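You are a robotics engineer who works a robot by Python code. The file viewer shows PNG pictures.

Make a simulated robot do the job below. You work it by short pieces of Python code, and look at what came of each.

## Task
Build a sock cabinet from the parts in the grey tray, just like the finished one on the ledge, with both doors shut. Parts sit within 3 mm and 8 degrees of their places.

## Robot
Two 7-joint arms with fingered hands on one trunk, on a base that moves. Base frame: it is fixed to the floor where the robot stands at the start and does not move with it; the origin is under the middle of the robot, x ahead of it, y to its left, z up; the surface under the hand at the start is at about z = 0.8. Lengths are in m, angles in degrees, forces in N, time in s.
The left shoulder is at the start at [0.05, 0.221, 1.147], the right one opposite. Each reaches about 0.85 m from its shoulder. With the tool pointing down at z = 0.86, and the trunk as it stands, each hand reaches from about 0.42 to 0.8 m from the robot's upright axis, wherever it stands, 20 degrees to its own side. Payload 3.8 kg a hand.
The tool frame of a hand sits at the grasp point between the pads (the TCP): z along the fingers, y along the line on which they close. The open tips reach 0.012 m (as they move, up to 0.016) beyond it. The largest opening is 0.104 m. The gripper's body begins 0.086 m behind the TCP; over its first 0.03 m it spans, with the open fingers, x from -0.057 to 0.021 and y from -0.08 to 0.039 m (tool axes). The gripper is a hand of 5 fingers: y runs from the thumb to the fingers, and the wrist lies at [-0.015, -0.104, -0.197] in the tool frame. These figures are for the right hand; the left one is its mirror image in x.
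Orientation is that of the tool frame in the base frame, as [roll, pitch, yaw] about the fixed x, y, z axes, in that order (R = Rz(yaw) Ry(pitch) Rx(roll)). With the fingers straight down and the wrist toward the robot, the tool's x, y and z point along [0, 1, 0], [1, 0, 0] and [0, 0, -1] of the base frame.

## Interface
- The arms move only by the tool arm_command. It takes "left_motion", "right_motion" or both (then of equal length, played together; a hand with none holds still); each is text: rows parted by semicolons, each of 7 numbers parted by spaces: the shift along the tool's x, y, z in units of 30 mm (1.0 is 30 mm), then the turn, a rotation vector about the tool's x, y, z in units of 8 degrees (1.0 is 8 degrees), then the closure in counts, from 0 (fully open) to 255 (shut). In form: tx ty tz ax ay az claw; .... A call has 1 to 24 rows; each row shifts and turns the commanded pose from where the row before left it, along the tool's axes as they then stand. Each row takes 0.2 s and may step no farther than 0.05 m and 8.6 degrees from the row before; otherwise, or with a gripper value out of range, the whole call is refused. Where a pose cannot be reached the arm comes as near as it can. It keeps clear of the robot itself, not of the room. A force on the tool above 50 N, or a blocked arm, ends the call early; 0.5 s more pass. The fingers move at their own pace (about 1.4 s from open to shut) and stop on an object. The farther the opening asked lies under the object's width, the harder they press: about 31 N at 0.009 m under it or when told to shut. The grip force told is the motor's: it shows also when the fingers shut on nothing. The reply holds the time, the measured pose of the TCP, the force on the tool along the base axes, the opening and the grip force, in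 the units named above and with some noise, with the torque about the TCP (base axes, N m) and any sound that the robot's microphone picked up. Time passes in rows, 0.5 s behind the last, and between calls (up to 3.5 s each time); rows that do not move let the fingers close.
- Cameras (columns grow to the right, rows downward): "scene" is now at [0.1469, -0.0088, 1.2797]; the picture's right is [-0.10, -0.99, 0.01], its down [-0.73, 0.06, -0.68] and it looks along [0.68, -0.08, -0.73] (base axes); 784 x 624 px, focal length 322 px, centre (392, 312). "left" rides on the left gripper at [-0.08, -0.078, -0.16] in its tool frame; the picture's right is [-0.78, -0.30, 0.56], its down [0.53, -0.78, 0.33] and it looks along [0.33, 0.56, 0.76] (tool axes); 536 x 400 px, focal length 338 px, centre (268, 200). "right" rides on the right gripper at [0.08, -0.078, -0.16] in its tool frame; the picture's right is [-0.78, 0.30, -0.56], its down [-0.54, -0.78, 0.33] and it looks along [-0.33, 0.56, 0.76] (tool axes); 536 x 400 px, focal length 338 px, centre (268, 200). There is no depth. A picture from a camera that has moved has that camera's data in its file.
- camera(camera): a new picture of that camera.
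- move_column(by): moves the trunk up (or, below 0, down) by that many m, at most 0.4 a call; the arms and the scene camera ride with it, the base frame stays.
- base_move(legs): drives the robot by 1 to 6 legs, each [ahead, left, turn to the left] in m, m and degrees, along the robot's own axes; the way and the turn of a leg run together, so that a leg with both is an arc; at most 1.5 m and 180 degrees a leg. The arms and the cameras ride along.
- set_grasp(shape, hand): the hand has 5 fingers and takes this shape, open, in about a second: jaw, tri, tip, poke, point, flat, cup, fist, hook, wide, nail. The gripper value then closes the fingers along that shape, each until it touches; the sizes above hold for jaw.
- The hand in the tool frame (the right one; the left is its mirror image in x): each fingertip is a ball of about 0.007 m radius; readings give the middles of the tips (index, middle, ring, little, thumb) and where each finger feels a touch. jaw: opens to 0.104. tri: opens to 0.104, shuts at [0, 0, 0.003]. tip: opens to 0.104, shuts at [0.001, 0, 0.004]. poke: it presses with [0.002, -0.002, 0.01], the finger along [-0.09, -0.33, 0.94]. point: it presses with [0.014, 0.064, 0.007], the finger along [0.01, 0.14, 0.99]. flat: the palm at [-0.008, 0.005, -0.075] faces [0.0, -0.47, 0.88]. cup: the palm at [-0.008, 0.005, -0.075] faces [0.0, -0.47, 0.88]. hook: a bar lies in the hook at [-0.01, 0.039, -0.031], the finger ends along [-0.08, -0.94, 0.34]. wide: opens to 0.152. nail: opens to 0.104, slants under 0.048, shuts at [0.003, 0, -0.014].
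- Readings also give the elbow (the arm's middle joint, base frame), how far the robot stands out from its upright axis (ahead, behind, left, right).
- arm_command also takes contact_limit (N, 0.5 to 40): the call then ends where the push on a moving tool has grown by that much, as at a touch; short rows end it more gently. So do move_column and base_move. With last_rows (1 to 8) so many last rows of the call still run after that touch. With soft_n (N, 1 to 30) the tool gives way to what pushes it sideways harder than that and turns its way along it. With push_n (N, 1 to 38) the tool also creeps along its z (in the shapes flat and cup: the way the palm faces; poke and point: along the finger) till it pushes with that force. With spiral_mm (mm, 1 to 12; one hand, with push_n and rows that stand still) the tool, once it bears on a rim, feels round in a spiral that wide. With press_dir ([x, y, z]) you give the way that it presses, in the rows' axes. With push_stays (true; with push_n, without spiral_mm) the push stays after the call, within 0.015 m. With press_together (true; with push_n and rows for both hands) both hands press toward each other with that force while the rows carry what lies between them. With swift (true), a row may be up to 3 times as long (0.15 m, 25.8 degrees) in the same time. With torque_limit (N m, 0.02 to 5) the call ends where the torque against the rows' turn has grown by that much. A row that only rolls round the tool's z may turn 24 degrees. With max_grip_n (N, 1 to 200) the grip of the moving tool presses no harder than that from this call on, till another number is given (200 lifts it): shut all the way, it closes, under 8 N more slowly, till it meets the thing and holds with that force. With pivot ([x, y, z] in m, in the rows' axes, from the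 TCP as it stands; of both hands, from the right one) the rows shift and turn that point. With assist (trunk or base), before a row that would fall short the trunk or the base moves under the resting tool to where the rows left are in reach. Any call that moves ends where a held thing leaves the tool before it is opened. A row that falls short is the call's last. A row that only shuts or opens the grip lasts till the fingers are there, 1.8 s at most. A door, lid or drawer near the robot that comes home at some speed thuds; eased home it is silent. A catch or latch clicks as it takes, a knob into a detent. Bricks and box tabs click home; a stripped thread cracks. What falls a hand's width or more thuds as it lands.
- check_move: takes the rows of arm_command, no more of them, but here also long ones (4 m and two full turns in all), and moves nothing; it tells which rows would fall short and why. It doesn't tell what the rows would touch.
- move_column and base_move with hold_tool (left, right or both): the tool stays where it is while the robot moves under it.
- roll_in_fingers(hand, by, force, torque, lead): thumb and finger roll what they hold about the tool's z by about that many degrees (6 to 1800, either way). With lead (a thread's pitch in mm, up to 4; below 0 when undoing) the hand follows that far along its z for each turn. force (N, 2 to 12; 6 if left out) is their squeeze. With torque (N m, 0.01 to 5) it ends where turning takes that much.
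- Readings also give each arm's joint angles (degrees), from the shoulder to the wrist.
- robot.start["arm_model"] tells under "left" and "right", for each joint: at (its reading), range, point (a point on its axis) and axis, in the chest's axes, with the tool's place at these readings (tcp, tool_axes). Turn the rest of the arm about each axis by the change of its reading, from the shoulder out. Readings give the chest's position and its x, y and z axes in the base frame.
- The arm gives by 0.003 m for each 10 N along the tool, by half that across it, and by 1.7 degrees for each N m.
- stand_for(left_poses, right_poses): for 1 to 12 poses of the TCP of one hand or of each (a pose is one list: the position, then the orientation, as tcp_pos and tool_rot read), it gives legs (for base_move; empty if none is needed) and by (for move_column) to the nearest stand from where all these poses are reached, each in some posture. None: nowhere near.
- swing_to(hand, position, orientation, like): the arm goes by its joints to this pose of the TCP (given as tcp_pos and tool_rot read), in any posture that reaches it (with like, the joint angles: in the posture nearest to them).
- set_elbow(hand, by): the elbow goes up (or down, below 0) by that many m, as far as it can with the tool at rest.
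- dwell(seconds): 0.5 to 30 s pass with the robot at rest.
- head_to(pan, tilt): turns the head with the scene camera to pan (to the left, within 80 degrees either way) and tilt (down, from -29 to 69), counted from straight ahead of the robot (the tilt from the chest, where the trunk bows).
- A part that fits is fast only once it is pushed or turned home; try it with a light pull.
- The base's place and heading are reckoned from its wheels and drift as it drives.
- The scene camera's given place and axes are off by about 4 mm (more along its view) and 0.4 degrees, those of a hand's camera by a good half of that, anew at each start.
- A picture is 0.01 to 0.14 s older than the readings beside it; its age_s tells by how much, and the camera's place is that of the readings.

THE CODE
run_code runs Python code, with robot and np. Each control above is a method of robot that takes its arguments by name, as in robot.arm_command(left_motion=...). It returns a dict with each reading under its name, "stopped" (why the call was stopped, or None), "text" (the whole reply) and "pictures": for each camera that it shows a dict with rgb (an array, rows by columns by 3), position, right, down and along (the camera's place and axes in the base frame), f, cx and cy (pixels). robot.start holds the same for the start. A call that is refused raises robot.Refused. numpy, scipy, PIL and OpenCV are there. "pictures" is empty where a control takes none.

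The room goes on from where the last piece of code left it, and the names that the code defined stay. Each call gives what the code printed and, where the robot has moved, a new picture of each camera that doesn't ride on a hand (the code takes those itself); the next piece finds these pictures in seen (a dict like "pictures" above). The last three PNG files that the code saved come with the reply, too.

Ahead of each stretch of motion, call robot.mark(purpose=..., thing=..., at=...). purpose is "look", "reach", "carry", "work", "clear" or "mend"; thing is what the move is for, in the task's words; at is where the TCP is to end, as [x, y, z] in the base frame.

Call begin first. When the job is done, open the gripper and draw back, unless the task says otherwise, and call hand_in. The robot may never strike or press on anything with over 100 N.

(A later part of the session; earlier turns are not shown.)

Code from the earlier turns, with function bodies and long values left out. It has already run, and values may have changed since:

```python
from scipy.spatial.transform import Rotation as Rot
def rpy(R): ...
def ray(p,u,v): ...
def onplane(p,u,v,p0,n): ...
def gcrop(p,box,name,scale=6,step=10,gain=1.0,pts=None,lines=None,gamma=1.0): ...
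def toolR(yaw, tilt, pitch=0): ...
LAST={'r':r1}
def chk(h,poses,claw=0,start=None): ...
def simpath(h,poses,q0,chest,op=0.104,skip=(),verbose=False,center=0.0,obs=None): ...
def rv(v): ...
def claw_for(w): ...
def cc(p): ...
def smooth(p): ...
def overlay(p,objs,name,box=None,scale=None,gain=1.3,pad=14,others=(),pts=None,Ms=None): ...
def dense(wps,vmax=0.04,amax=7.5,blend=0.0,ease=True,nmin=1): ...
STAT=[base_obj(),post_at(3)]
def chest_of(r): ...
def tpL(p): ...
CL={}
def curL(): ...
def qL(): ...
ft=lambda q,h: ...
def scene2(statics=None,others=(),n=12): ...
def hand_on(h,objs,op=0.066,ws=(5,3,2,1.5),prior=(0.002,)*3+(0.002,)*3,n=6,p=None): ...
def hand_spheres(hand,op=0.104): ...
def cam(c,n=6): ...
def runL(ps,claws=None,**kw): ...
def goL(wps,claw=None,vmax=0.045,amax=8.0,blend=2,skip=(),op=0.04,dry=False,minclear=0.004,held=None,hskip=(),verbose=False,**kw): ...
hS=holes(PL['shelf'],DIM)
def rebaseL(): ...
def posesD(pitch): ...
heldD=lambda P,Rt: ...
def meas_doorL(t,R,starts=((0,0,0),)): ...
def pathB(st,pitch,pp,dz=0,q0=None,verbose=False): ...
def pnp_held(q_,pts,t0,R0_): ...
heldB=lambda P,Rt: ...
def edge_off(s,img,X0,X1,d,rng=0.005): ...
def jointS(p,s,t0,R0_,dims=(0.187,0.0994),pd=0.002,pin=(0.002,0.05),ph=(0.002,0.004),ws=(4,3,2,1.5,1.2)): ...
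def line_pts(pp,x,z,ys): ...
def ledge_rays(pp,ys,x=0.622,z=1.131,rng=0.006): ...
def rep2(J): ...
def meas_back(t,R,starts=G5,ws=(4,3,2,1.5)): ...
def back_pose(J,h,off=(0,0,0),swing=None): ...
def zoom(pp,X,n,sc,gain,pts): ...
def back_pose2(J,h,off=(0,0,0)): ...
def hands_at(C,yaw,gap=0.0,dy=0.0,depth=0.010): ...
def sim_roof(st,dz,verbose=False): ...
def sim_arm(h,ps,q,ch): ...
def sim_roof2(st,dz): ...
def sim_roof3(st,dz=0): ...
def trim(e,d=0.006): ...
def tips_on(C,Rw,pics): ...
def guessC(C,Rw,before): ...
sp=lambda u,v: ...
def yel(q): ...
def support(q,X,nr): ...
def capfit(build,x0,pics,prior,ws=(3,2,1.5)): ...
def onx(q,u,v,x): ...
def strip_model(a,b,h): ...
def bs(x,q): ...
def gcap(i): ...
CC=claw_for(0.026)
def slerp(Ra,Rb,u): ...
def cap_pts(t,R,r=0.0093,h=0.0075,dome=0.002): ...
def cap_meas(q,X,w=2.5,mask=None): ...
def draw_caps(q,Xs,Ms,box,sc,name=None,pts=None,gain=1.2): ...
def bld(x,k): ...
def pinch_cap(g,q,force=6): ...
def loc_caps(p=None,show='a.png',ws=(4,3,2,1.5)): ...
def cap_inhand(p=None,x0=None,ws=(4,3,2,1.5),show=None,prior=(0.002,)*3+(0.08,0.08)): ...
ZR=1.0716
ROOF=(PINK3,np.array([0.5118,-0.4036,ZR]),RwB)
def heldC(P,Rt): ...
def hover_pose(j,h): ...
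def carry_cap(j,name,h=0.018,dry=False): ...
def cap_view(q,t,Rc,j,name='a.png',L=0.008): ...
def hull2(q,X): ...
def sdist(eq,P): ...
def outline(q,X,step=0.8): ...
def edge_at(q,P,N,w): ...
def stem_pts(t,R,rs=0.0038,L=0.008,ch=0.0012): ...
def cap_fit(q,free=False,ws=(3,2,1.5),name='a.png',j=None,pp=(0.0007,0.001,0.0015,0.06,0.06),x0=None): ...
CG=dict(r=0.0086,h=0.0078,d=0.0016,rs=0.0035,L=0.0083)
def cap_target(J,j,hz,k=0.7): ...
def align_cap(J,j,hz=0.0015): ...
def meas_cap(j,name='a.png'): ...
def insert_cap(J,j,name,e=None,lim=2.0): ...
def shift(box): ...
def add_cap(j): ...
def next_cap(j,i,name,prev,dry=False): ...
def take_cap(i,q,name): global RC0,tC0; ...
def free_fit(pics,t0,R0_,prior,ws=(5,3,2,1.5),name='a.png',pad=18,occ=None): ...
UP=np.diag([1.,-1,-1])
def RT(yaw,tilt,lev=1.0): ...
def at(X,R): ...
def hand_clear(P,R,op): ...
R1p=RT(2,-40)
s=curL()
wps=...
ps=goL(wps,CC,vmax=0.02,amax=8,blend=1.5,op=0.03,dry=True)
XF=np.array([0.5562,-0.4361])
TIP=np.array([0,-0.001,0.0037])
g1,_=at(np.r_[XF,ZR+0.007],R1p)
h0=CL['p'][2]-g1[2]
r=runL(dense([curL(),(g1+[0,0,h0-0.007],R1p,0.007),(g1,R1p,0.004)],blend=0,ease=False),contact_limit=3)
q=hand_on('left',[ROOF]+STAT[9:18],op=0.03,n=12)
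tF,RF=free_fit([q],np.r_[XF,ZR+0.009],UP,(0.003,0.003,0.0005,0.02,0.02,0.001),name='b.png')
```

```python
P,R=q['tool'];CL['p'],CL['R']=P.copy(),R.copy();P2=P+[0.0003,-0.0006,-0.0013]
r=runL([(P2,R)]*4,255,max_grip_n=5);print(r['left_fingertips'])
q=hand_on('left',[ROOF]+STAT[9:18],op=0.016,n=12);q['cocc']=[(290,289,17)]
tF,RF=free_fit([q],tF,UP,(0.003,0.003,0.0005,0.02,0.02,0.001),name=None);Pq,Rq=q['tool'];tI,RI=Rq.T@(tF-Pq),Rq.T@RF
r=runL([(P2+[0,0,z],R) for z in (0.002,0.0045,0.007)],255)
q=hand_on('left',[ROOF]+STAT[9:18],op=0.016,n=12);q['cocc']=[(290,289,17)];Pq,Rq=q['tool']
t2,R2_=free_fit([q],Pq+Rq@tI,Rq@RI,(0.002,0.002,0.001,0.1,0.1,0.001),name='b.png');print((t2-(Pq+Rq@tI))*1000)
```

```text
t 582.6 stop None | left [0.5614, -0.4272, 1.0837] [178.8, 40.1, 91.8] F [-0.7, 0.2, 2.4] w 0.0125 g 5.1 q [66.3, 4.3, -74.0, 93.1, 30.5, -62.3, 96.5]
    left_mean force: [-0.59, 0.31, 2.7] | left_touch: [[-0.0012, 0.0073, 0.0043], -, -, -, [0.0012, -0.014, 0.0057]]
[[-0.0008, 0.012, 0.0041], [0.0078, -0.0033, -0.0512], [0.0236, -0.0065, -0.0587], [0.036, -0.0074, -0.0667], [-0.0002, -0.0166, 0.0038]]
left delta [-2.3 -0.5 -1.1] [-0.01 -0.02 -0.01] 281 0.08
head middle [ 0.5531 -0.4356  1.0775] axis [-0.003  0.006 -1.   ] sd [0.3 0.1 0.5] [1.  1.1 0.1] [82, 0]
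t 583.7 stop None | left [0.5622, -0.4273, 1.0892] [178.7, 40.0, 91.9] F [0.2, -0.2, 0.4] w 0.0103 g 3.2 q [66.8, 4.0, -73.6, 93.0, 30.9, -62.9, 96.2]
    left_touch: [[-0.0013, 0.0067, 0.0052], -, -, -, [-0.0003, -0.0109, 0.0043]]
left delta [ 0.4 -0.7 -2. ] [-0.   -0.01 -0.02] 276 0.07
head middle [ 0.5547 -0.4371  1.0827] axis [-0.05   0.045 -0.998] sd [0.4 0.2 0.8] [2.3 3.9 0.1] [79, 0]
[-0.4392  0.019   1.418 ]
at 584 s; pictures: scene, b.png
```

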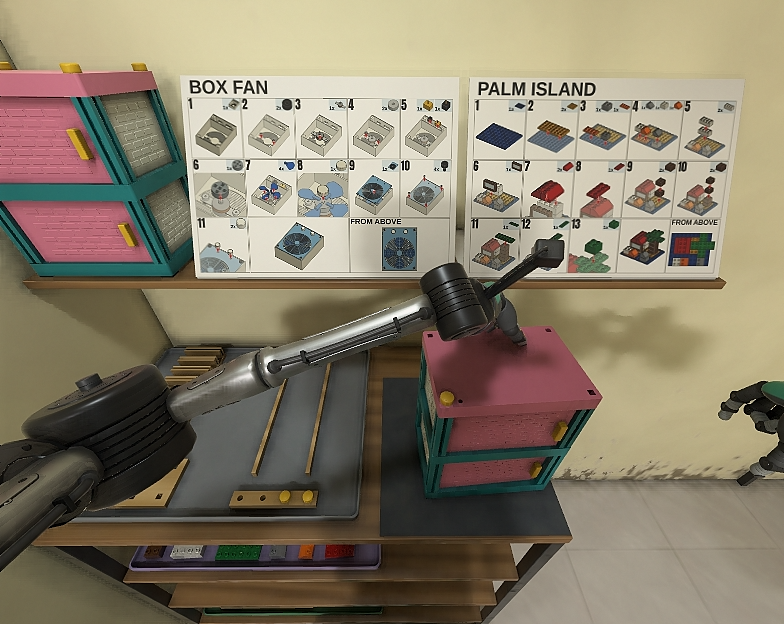

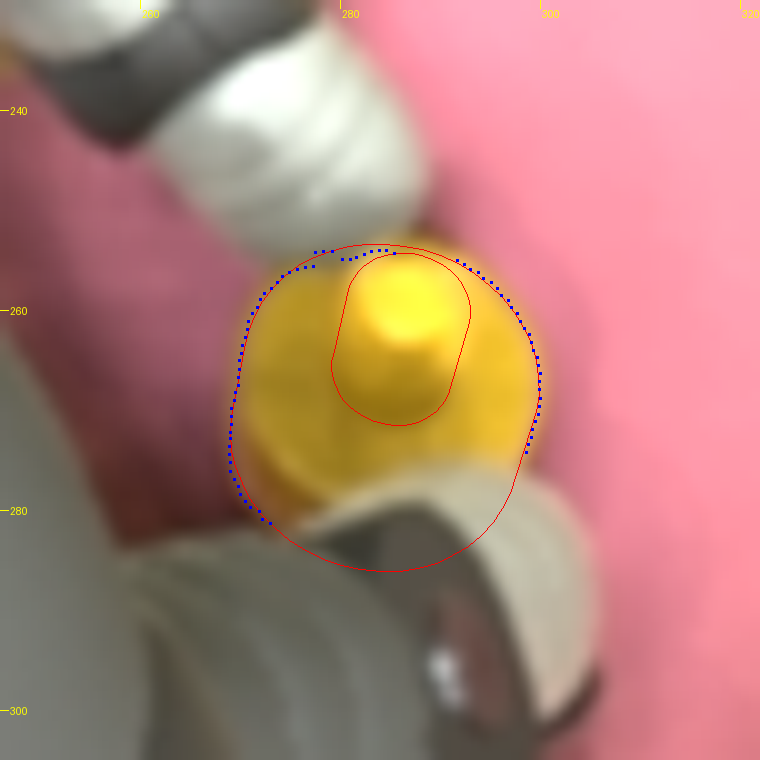

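```python
tI,RI=Rq.T@(t2-Pq),Rq.T@R2_;tI=tI+RI[:,2]*0.001
CL['p'],CL['R']=Pq.copy(),Rq.copy();XS=np.array([0.497,-0.392]);YS=-52
X0=Pq+Rq@TIP
wps=[at(np.r_[0.535,-0.42,ZR+0.0175],RT(-5,-22)),at(np.r_[0.51,-0.40,ZR+0.0175],RT(-28,12)),at(np.r_[XS,ZR+0.015],RT(YS,51))]
ps=goL(wps,255,vmax=0.02,amax=8,blend=1.3,op=0.016,dry=True)
print((wps[-1][1]@RI)[:,2])
print([round(float((P_+R_@TIP)[2]-ZR),4) for P_,R_ in ps])
robot.mark(purpose="mend",thing="turn the second yellow cap over",at=[float(v) for v in wps[-1][0]])
r=goL(wps,255,vmax=0.02,amax=8,blend=1.3,op=0.016,minclear=0.0)
q=hand_on('left',[ROOF]+STAT[9:18],op=0.016,n=12);q['cocc']=[(290,289,17)];Pq,Rq=q['tool'];print(Pq-wps[-1][0])
t2,R2_=free_fit([q],Pq+Rq@tI,Rq@RI,(0.001,0.001,0.002,0.1,0.1,0.1),name='b.png');print((t2-(Pq+Rq@tI))*1000)
overlay(q,[ROOF],'a.png',box=(0,0,536,400),scale=2,gain=1.2)
```

```text
rows 15 {'ledge': 0.022, 'back1': 0.024, 'roof': 0.001} ('err', np.float64(0.0), 'margin', 10, array([  99.,  -13., -102.,   97.,   35.,  -88.,   42.])) held {} every row is in reach
[0.7428 0.6665 0.0644]
[0.0142, 0.0156, 0.017, 0.0174, 0.0173, 0.0173, 0.0173, 0.0174, 0.0172, 0.0167, 0.0162, 0.0158, 0.0154, 0.0151, 0.015]
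t 587.2 stop None | left [0.5003, -0.3893, 1.0901] [178.0, -50.9, 40.1] F [-0.2, 0.0, -0.4] w 0.0103 g 2.6 q [89.1, -12.2, -96.7, 96.4, 26.5, -92.9, 35.3]
    left_touch: [[-0.0013, 0.0072, 0.0046], -, -, -, [-0.0001, -0.0107, 0.0038]]
left delta [ 2.   0.  -1.9] [0.09 0.25 0.08] 795 0.16
[ 0.003  -0.0014 -0.0001]
head middle [ 0.501  -0.3902  1.0857] axis [0.713 0.698 0.061] sd [0.8 0.2 0.2] [4.4 4.5 4.9] [39, 0]
[-0.4331 -0.5135 -0.1333]
at 587 s; pictures: scene, b.png, a.png
```

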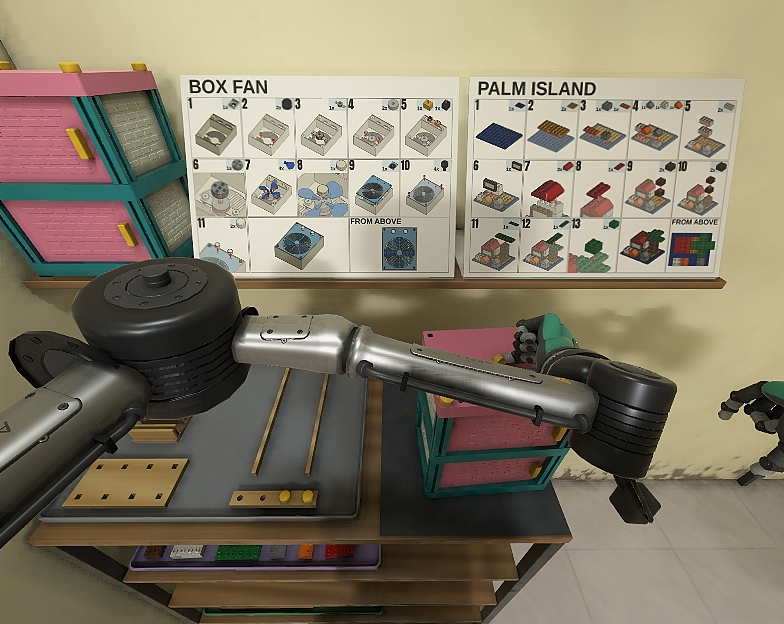

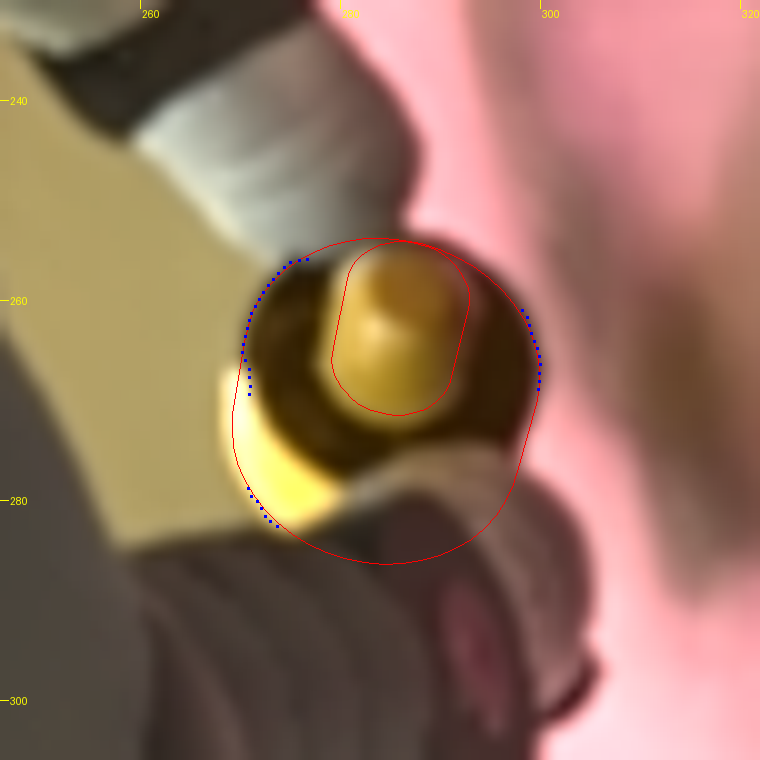

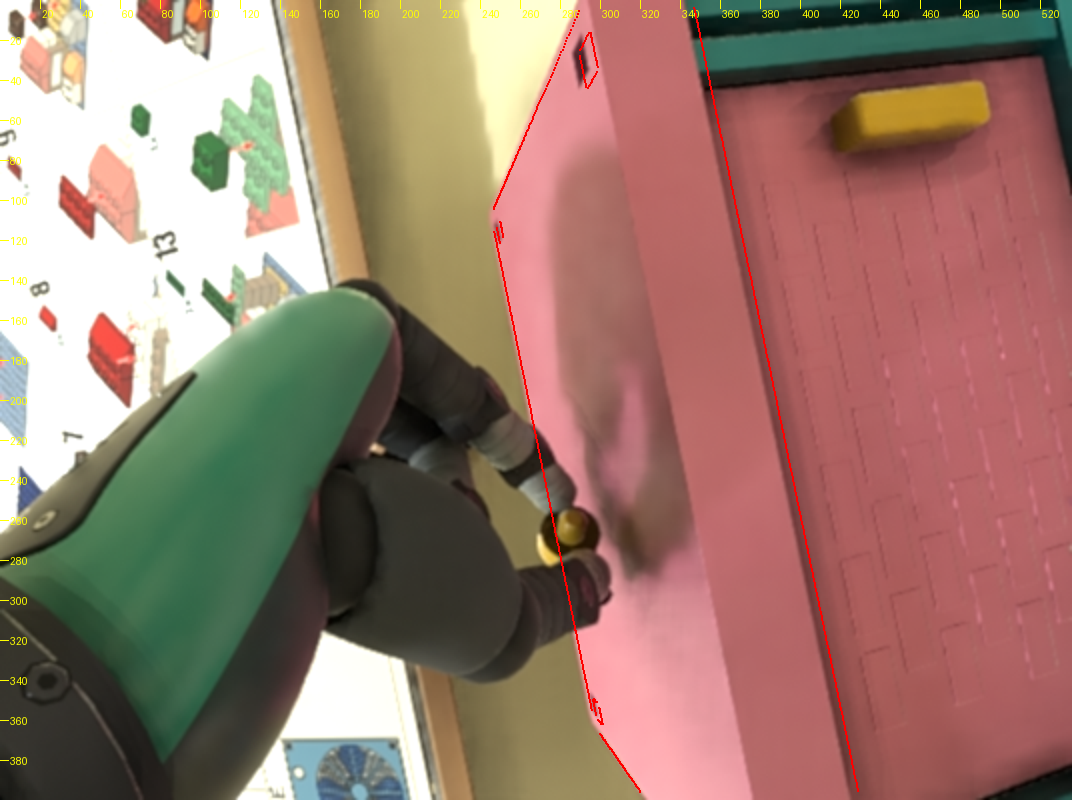

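```python
P,R=curL()
r=runL([(P-[0,0,z],R) for z in (0.003,0.005,0.007,0.009)],255,contact_limit=1.5)
assert r['stopped']
r=runL([curL()]*3,claw_for(0.024));print(r['left_fingertips'])
pL=cam('left',12);q=cc(pL);q['tool']=tpL(pL)
gcrop(q,(240,215,340,315),'a.png',9,gain=1.3)
```

```text
t 588.6 stop stopped in row 4 (left hand): the force on the tool changed by as much as was asked; the commanded pose now lies on the row's line, as far along as the tool got | left [0.4994, -0.3906, 1.0834] [178.4, -50.9, 40.0] F [0.0, 0.1, 0.4] w 0.0114 g 3.6 q [83.6, -11.8, -94.8, 96.1, 21.4, -94.3, 32.0]
    left_touch: [[0.0003, 0.0061, 0.0038], -, -, -, [0.0002, -0.0087, 0.0028]]
t 590.3 stop None | left [0.4994, -0.3905, 1.0839] [178.2, -50.9, 40.1] F [-0.8, -0.4, -0.2] w 0.0247 g 0.0 q [83.6, -11.8, -94.8, 96.1, 21.4, -94.3, 32.0]
    left_mean force: [0.0, 0.09, -0.12]
[[-0.0005, 0.0191, 0.0038], [0.0084, -0.0024, -0.0481], [0.0258, -0.0072, -0.0562], [0.0357, -0.0077, -0.0614], [0.0009, -0.0198, 0.0033]]
at 590 s; pictures: scene, a.png
```

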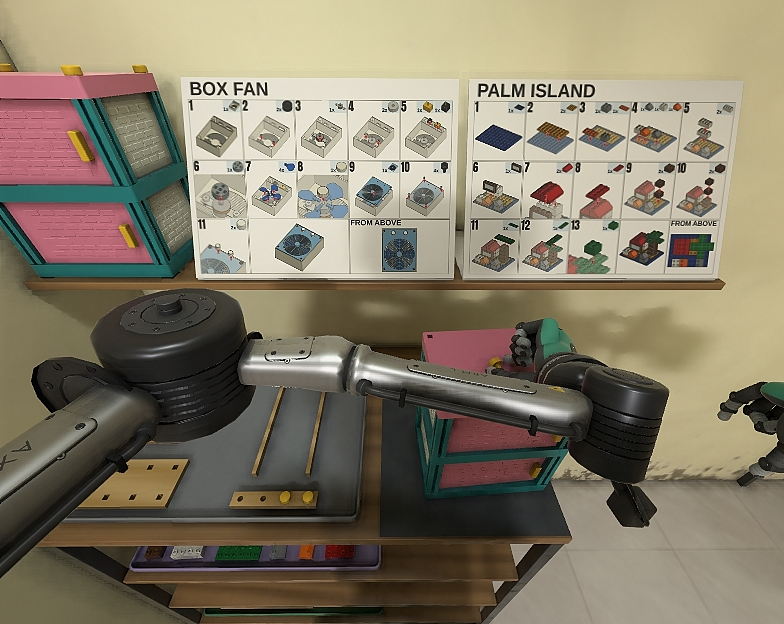

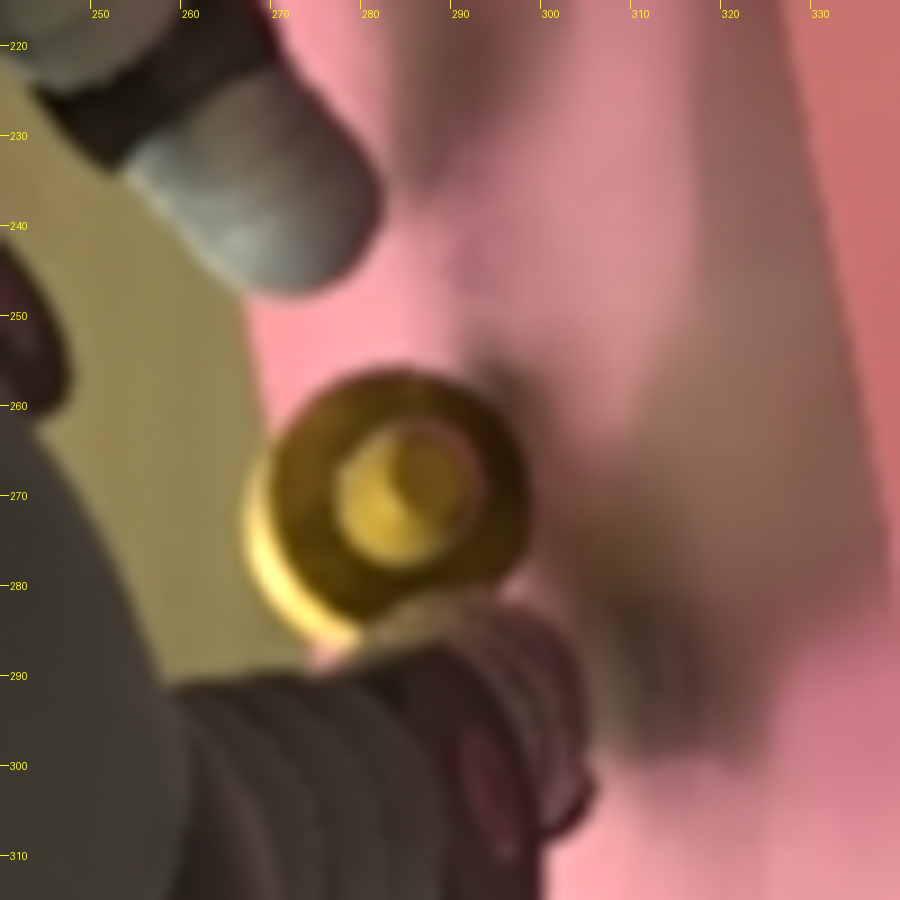

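```python
pL2=cam('left',12);print(np.abs(np.asarray(pL2['rgb'])[250:290,262:302]-np.asarray(pL['rgb'])[250:290,262:302]).mean())
q=cc(pL2);q['_sm']=smooth(pL2);P,R=tpL(pL2);q['tool']=(P,R)
def axisR(yaw,el=0):
    z=np.array([np.cos(np.radians(yaw))*np.cos(np.radians(el)),np.sin(np.radians(yaw))*np.cos(np.radians(el)),np.sin(np.radians(el))]);x=np.cross([0,0,1],z);x/=np.linalg.norm(x);return np.c_[x,np.cross(z,x),z]
# centres of the underside disc and of the stem's end in this picture
o,d1=ray(q,284.3,270.0);o,d2=ray(q,288.0,267.7)
print(P+R@TIP,o,d1/np.linalg.norm(d1))
U=onplane(q,284.3,270.0,*[P+R@TIP+[0.0014,0.001,0],np.array([0.74,0.67,0])]) if False else None
n_=np.array([0.74,0.67,0]);U=o+d1*np.dot(P+R@TIP+0.002*n_-o,n_)/np.dot(d1,n_)
ts=np.linspace(0.15,0.25,2000);E_=o+(d2/np.linalg.norm(d2))*ts[:,None];k=np.argmin(np.abs(np.linalg.norm(E_-U,axis=1)-0.0083)+(ts>np.linalg.norm(U-o)));ax=(U-E_[k])/0.0083
print('underside',U,'axis',ax,np.degrees(np.arctan2(ax[1],ax[0])),np.degrees(np.arcsin(ax[2])))
Rw=axisR(np.degrees(np.arctan2(ax[1],ax[0])),np.degrees(np.arcsin(ax[2])))
draw_caps(q,[cap_pts(U,Rw,CG['r'],CG['h'],CG['d']),stem_pts(U,Rw,CG['rs'],CG['L'])],[],(240,215,340,315),9,'a.png',pts=ft(q,'left')[[0,4]])
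```

```text
2.511545138888889
[ 0.4966 -0.3927  1.0828] [ 0.3067 -0.4418  1.125 ] [ 0.9425  0.2581 -0.2124]
underside [ 0.4967 -0.3898  1.0822] axis [0.9372 0.3499 0.0699] 20.472203030611666 4.0096876933420615
at 590 s; pictures: a.png
```

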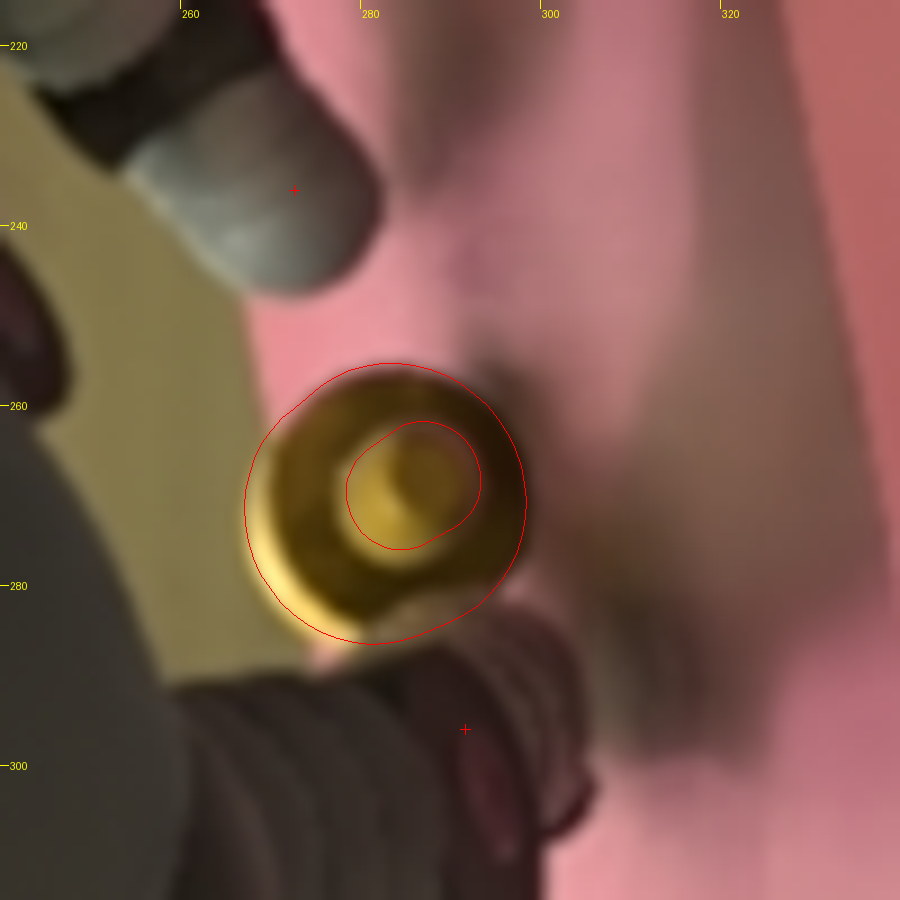

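```python
rebaseL();Xc=U+ax*0.004;Xc[2]=(curL()[0]+curL()[1]@TIP)[2]
for yw in (-56,-60,-64,-68):
    for tl in (-30,-38):
        P,R=at(Xc,RT(yw,tl,0.5));print(yw,tl,hand_clear(P,R,0.026))
```

```text
-56 -30 {'ledge': 0.024, 'poster': 0.039, 'roof_body': 0.02, 'cap0': 0.054}
-56 -38 {'ledge': 0.02, 'poster': 0.034, 'roof_body': 0.011, 'cap0': 0.054}
-60 -30 {'ledge': 0.023, 'poster': 0.038, 'roof_body': 0.02, 'cap0': 0.055}
-60 -38 {'ledge': 0.017, 'poster': 0.031, 'roof_body': 0.011, 'cap0': 0.056}
-64 -30 {'ledge': 0.022, 'poster': 0.037, 'roof_body': 0.02, 'cap0': 0.057}
-64 -38 {'ledge': 0.015, 'poster': 0.028, 'roof_body': 0.011, 'cap0': 0.057}
-68 -30 {'ledge': 0.022, 'poster': 0.035, 'roof_body': 0.02, 'cap0': 0.058}
-68 -38 {'ledge': 0.012, 'poster': 0.026, 'roof_body': 0.011, 'cap0': 0.059}
at 590 s; pictures: none, as the robot has not moved
```

```python
R2p=RT(-63,-39,0.5);s=curL()
wps=[at(Xc+[0,0,0.003],slerp(s[1],R2p,0.12)),at(Xc+[0,0,0.004],slerp(s[1],R2p,0.5)),at(Xc+[0,0,0.004],R2p)]
robot.mark(purpose="mend",thing="second grip on the second yellow cap",at=[float(v) for v in at(Xc,R2p)[0]])
ps=goL(wps,claw_for(0.028),vmax=0.02,amax=7.5,blend=1.2,op=0.028,dry=True)
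r=goL(wps,claw_for(0.028),vmax=0.02,amax=7.5,blend=1.2,op=0.028,minclear=-0.004)
q=hand_on('left',[ROOF]+STAT[9:18],op=0.028,n=12);q['cocc']=[(293,299,17)];Pq,Rq=q['tool'];print(Pq+Rq@TIP)
t2,R2_=free_fit([q],np.r_[U[:2],ZR+0.0086],axisR(22),(0.004,0.004,0.0005,0.04,0.04,0.2),name='b.png');print(np.degrees(np.arctan2(R2_[1,2],R2_[0,2])))
overlay(q,[ROOF],'a.png',box=(0,0,536,400),scale=2,gain=1.2)
```

```text
rows 14 {'ledge': 0.014, 'poster': 0.01, 'roof': -0.002} ('err', np.float64(0.0), 'margin', 13, array([ 63.,  -2., -53.,  67.,  89., -77.,  -2.])) held {} every row is in reach
t 593.5 stop None | left [0.5084, -0.382, 1.0889] [179.7, 39.1, 27.4] F [0.1, 1.5, -0.4] w 0.0282 g 0.0 q [65.6, 0.5, -58.1, 67.2, 94.3, -74.0, -1.7]
left delta [ 0.4  0.3 -0.2] [-0.01 -0.02 -0.04] 316 0.15
[ 0.4997 -0.388   1.0855]
head middle [ 0.5    -0.3875  1.0806] axis [ 0.933  0.361 -0.011] sd [0.1 0.2 0.5] [2.1 1.2 0.6] [84, 39]
21.158708908494393
at 593 s; pictures: scene, b.png, a.png
```

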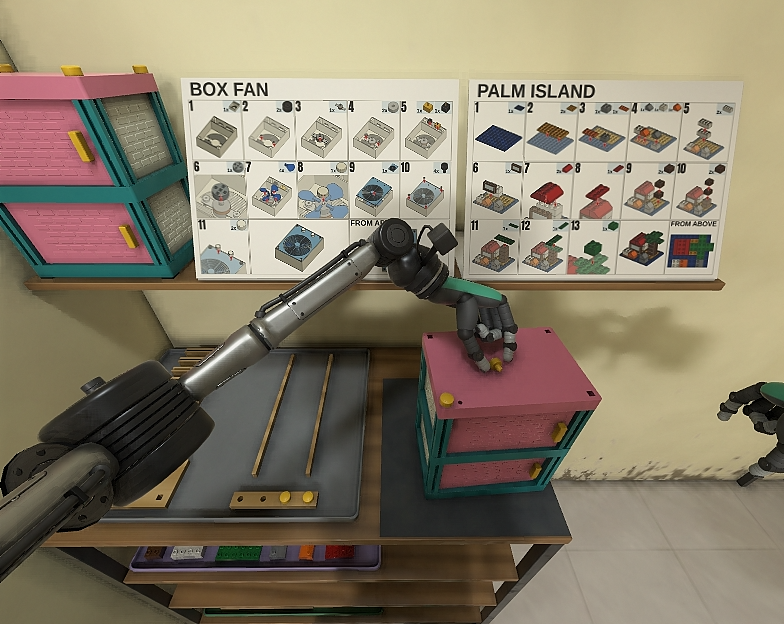

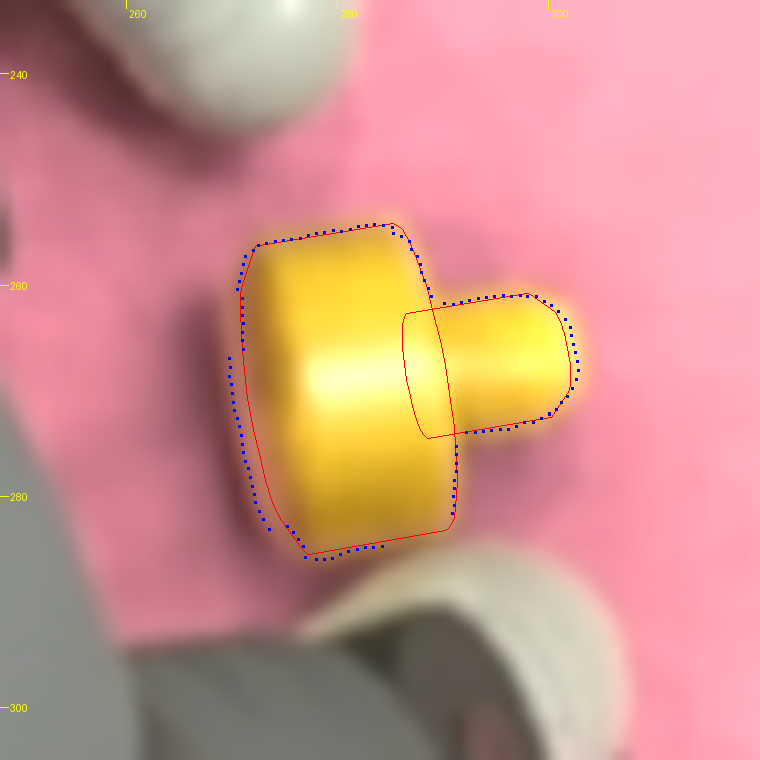

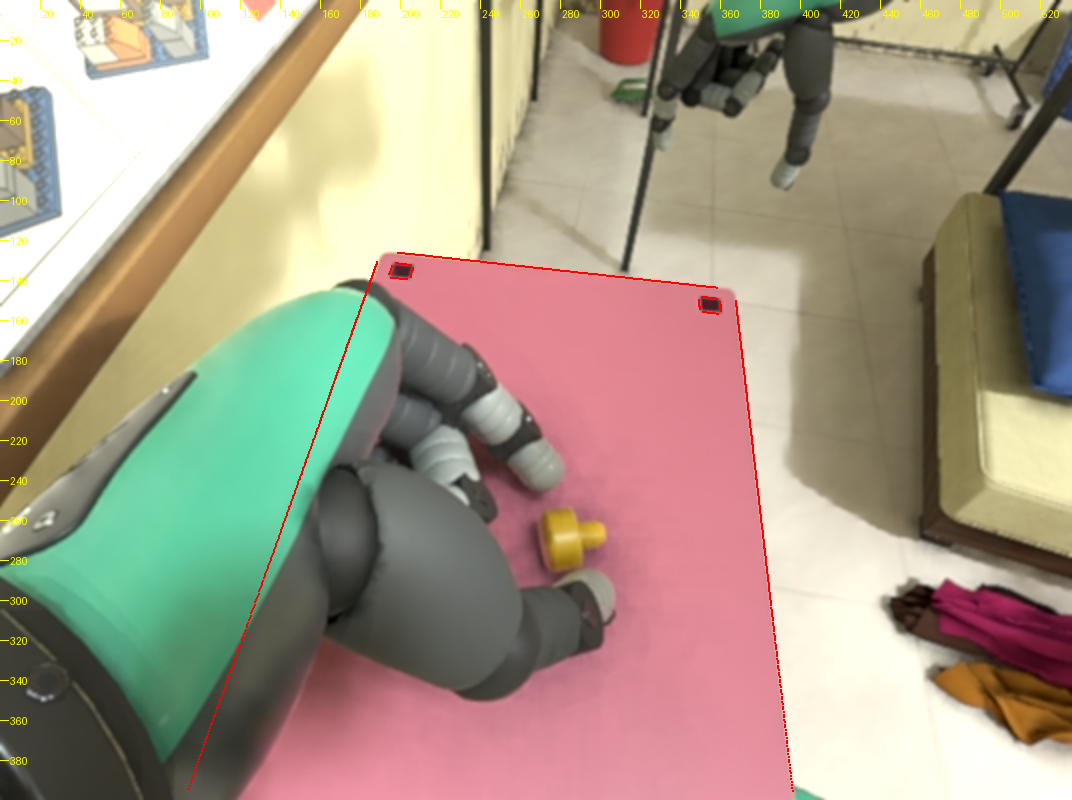

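```python
CL['p'],CL['R']=Pq.copy(),Rq.copy()
R2p=RT(-66,-38,0.5);Xg=t2+R2_[:,2]*0.0052;Xg[2]=ZR+0.0085
wps=[at(Xg+[0,0,0.004],slerp(Rq,R2p,0.7)),at(Xg+[0,0,0.002],R2p),at(Xg,R2p)]
print(simpath('left',wps,qL(),chest_of(LAST['r']),op=0.028))
r=runL(wps,contact_limit=2.5)
q=hand_on('left',[ROOF]+STAT[9:18],op=0.028,n=12);q['cocc']=[(293,299,17)];Pq,Rq=q['tool']
t2,R2_=free_fit([q],t2,R2_,(0.004,0.004,0.0005,0.04,0.04,0.2),name='b.png');print(np.degrees(np.arctan2(R2_[1,2],R2_[0,2])))
print('tips in cap axes (side, up, along)',((ft(q,'left')[[0,4]]-t2)@R2_*1000).round(1),((Pq+Rq@TIP-t2)@R2_*1000).round(1))
```

```text
({'ledge': 0.013, 'poster': 0.004, 'door1': 0.042, 'back1': 0.031, 'roof': -0.005}, 'err', np.float64(0.0), 'margin', 22, array([ 66.,  -1., -58.,  64.,  95., -76.,  -6.]))
t 594.4 stop None | left [0.509, -0.3816, 1.083] [179.5, 37.9, 24.4] F [-0.6, -0.6, 0.1] w 0.0285 g 0.1 q [66.3, -0.9, -58.2, 64.3, 94.9, -75.7, -5.8]
    left_touch: [-, -, -, -, [0.0051, -0.0233, 0.011]]
left delta [-0.4  0.5 -0.2] [-0.01 -0.01 -0.04] 321 0.14
head middle [ 0.4997 -0.3876  1.0804] axis [ 0.941  0.336 -0.034] sd [0.1 0.2 0.4] [2.1 1.  0.6] [93, 40]
19.663778988454684
tips in cap axes (side, up, along) [[-21.4   0.1   7.1]
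 [ 20.6   1.2   3.5]] [0.6 0.4 5.4]
at 594 s; pictures: scene, b.png
```

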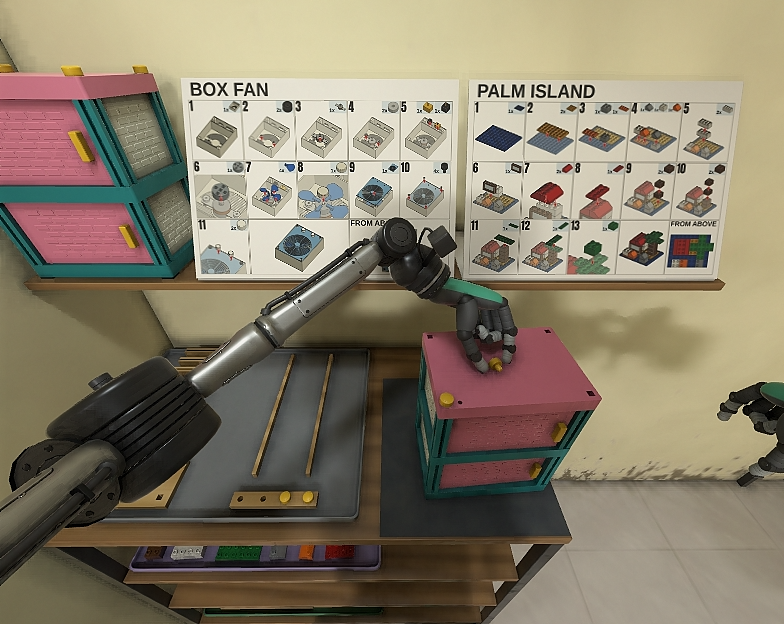

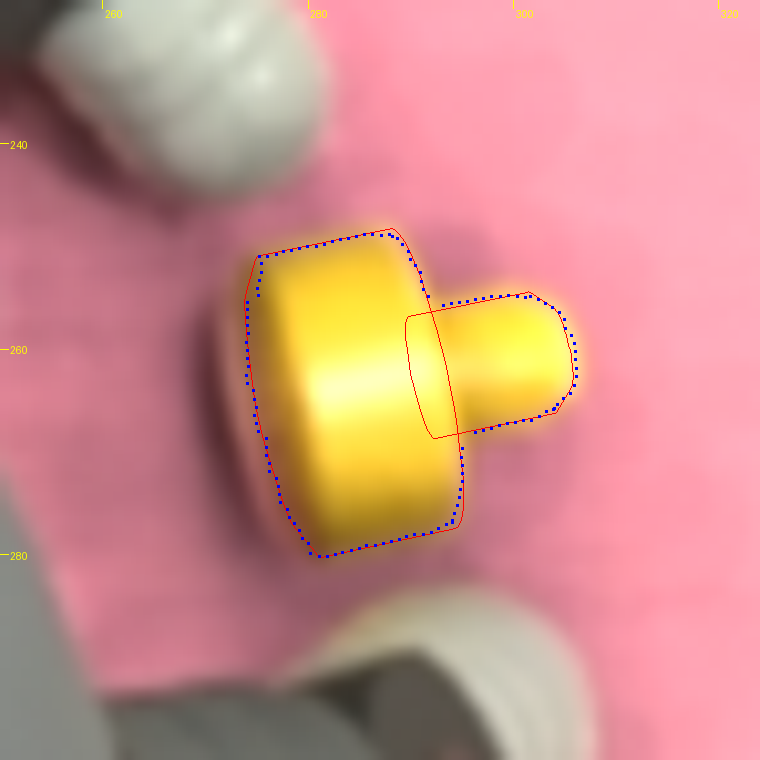

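```python
CL['p'],CL['R']=Pq.copy(),Rq.copy();P2=Pq-R2_[:,2]*0.0003+[0,0,0.0002]
r=runL([(P2,Rq)]*4,255,max_grip_n=5);print(r['left_fingertips'])
q=hand_on('left',[ROOF]+STAT[9:18],op=0.016,n=12);q['cocc']=[(290,289,17)]
t2,R2_=free_fit([q],t2,R2_,(0.002,0.002,0.0005,0.04,0.04,0.2),name='b.png');Pq2,Rq2=q['tool'];tI,RI=Rq2.T@(t2-Pq2),Rq2.T@R2_
print(((ft(q,'left')[[0,4]]-t2)@R2_*1000).round(1))
r=runL([(P2+[-0.2*z,0,z],Rq) for z in (0.003,0.007,0.011)],255)
q=hand_on('left',[ROOF]+STAT[9:18],op=0.016,n=12);q['cocc']=[(290,289,17)];Pq,Rq=q['tool']
t2,R2_=free_fit([q],Pq+Rq@tI,Rq@RI,(0.001,0.001,0.0007,0.06,0.06,0.1),name='b.png');print((t2-(Pq+Rq@tI))*1000,((ft(q,'left')[[0,4]]-t2)@R2_*1000).round(1))
```

```text
t 596.2 stop None | left [0.5079, -0.3809, 1.0834] [179.6, 37.9, 24.4] F [0.4, 0.6, 1.8] w 0.0164 g 3.2 q [66.2, -0.8, -58.2, 64.6, 94.8, -75.6, -5.5]
    left_mean force: [-0.12, -0.27, 0.87] | left_touch: [[0.0001, 0.0094, 0.004], -, -, -, [0.0011, -0.0104, 0.0055]]
[[-0.0001, 0.0141, 0.0042], [0.0073, -0.0042, -0.0529], [0.0252, -0.0055, -0.0611], [0.0371, -0.0072, -0.0675], [-0.0019, -0.0152, 0.0029]]
left delta [-1.4  1.2 -0.7] [-0.03 -0.02 -0.13] 320 0.14
head middle [ 0.4998 -0.3868  1.0805] axis [ 0.925  0.379 -0.033] sd [0.1 0.3 0.5] [2.1 1.  0.7] [66, 39]
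[[-14.3   0.4   4.8]
 [ 15.    2.5   3.2]]
t 597.1 stop None | left [0.5054, -0.3817, 1.0944] [179.4, 37.7, 24.3] F [-0.7, -0.1, 0.3] w 0.0164 g 3.5 q [66.9, -0.7, -57.8, 65.7, 94.8, -76.1, -4.2]
    left_touch: [[0.0004, 0.0092, 0.004], -, -, -, [-0.0011, -0.0096, 0.003]]
left delta [ 0.1  0.7 -0.5] [-0.01  0.   -0.04] 298 0.15
head middle [ 0.498  -0.3869  1.0914] axis [ 0.931  0.362 -0.047] sd [0.1 0.3 0.6] [3.2 1.5 0.9] [61, 39]
[0.2451 0.2827 0.2356] [[-14.4   0.1   4.7]
 [ 14.8   2.4   2.6]]
at 597 s; pictures: scene, b.png
```

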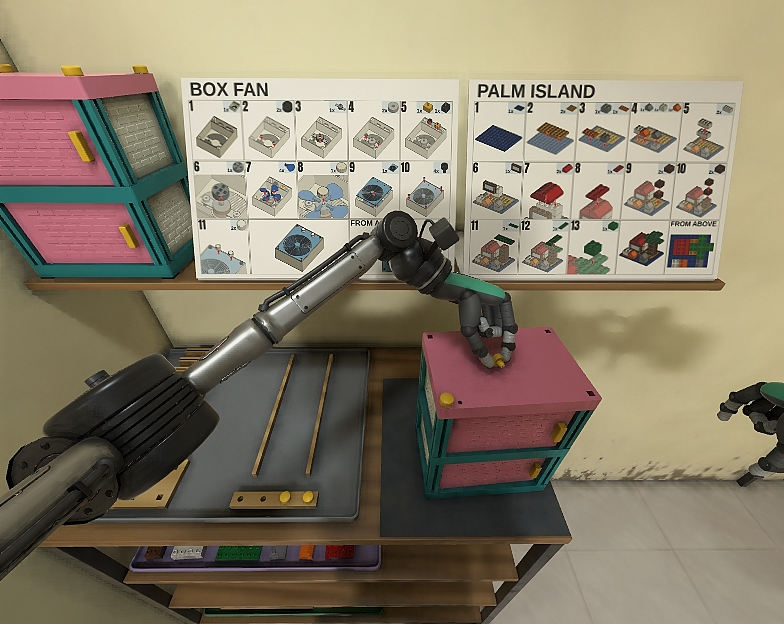

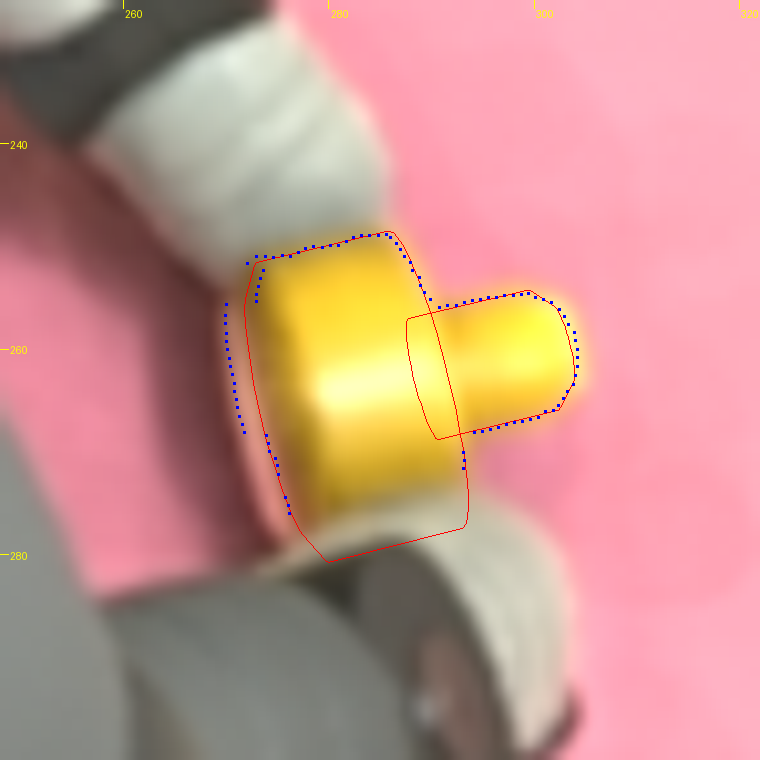

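```python
ax_=R2_[:,2].copy();ax_[2]=-0.02;ax_/=np.linalg.norm(ax_);Rw=rv(np.cross(R2_[:,2],ax_))@R2_
tI,RI=Rq.T@(t2-Pq),Rq.T@Rw;CL['p'],CL['R']=Pq.copy(),Rq.copy()
def upright(Rnom,RI):
    a=(Rnom@RI)[:,2];c=np.cross(a,[0,0,1]);return rv(c/np.linalg.norm(c)*np.arcsin(np.linalg.norm(c)))@Rnom
for yw in (-66,-74,-82):
    R3=upright(toolR(yw,52),RI);Ph=np.r_[hS[3][:2],ZR+0.016]-R3@tI
    wps=[at([0.505,-0.405,ZR+0.027],slerp(Rq,R3,0.35)),at([0.545,-0.46,ZR+0.027],slerp(Rq,R3,0.85)),(Ph+[-0.003,0.004,0.004],R3,0.018),(Ph,R3,0.008)]
    print(yw,np.round(rpy(R3),1));ps=goL(wps,255,vmax=0.022,amax=7.8,blend=1.5,op=0.016,dry=True);print(chk('left',[(Ph-[0,0,0.018],R3)],255),hand_clear(Ph-[0,0,0.012],R3,0.016))
```

```text
-66 [175.2 -53.2  27.8]
rows 15 {'ledge': 0.018, 'poster': 0.012, 'post3_1': 0.022, 'peg3_1': 0.015, 'sideR1': 0.029, 'back1': 0.026, 'roof': 0.001} ('err', np.float64(0.0298), 'margin', 0, array([ 68., -23., -79.,  66.,   4., -70.,   4.])) held {} every row is in reach
left hand would fall short: row 1 (row 1: joint 2 at its end (1 is at the shoulder); short by 0.004 m and 2.0 degrees; no clear posture reaches the last pose from here; it does with the base -0.071 m ahead and -0.071 to the left; it does with the tool turned by [-1.0, -13.0, -8.0] degrees about the base axes; with assist the robot looks for a place from which the rows are in reach) {'ledge': 0.033, 'poster': 0.046, 'roof_body': 0.021, 'cap0': 0.153}
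-74 [175.2 -53.2  19.8]
rows 15 {'ledge': 0.02, 'poster': 0.012, 'post3_1': 0.028, 'peg3_1': 0.021, 'sideR1': 0.029, 'roof': 0.006} ('err', np.float64(0.0), 'margin', 4, array([ 84., -19., -93.,  71.,  23., -59.,  13.])) held {} every row is in reach
every row is in reach {'ledge': 0.035, 'poster': 0.049, 'roof_body': 0.021, 'cap0': 0.138}
-82 [175.2 -53.2  11.8]
rows 15 {'ledge': 0.02, 'poster': 0.012, 'post3_1': 0.028, 'peg3_1': 0.02, 'sideR1': 0.028, 'roof': 0.006} ('err', np.float64(0.0), 'margin', 9, array([ 81., -14., -90.,  75.,  23., -53.,   4.])) held {} every row is in reach
every row is in reach {'ledge': 0.037, 'poster': 0.051, 'roof_body': 0.02, 'cap0': 0.116}
at 597 s; pictures: scene
```

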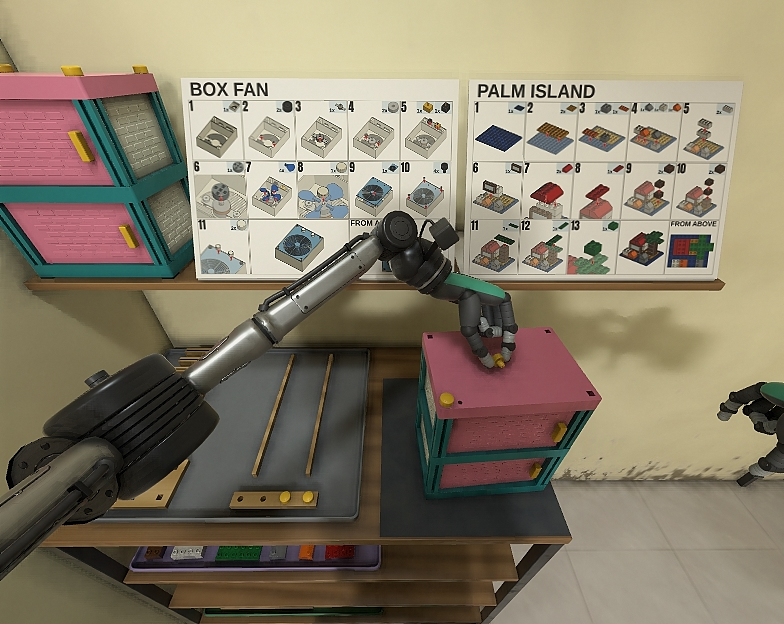

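```python
R3=upright(toolR(-80,52),RI);Ph=np.r_[hS[3][:2],ZR+0.018]-R3@tI
wps=[at([0.505,-0.405,ZR+0.027],slerp(Rq,R3,0.35)),at([0.545,-0.46,ZR+0.028],slerp(Rq,R3,0.85)),(Ph+[-0.003,0.004,0.004],R3,0.018),(Ph,R3,0.008)]
robot.mark(purpose="carry",thing="second yellow cap",at=[float(v) for v in Ph-[0,0,0.018]])
r=goL(wps,255,vmax=0.022,amax=7.8,blend=1.5,op=0.016)
pL=cam('left',12);q=hand_on('left',[ROOF]+STAT[9:18],op=0.016,p=pL,ws=(8,5,3,2,1.5));q['cocc']=[(290,289,17)];Pq,Rq=q['tool'];print(Pq-Ph)
t2,R2_=free_fit([q],Pq+Rq@tI,Rq@RI,(0.0006,0.001,0.001,0.04,0.03,0.001),name='b.png');print((t2-(Pq+Rq@tI))*1000,(t2-R2_[:,2]*CG['L']-np.r_[hS[3][:2],ZR])*1000)
overlay(q,[ROOF],'a.png',box=(0,0,536,400),scale=2.4,gain=1.2)
```

```text
t 600.6 stop None | left [0.5858, -0.4947, 1.0946] [174.9, -53.2, 14.6] F [0.0, 0.2, 0.3] w 0.0147 g 3.3 q [83.7, -15.6, -92.6, 74.6, 23.8, -53.9, 9.1]
    left_touch: [[0.0003, 0.0083, 0.0042], -, -, -, [0.0004, -0.0087, 0.0035]]
left delta [ 0.3  0.1 -1.8] [-0.13 -0.03 -0.1 ] 484 0.15
[ 0.0004 -0.0014 -0.0014]
head middle [ 0.5829 -0.499   1.092 ] axis [0.019 0.008 1.   ] sd [0.5 0.2 0.1] [0.6 0.7 0.1] [66, 40]
[-0.0254  0.0743 -0.1088] [ 0.2631 -1.4504  8.152 ]
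at 601 s; pictures: scene, b.png, a.png
```

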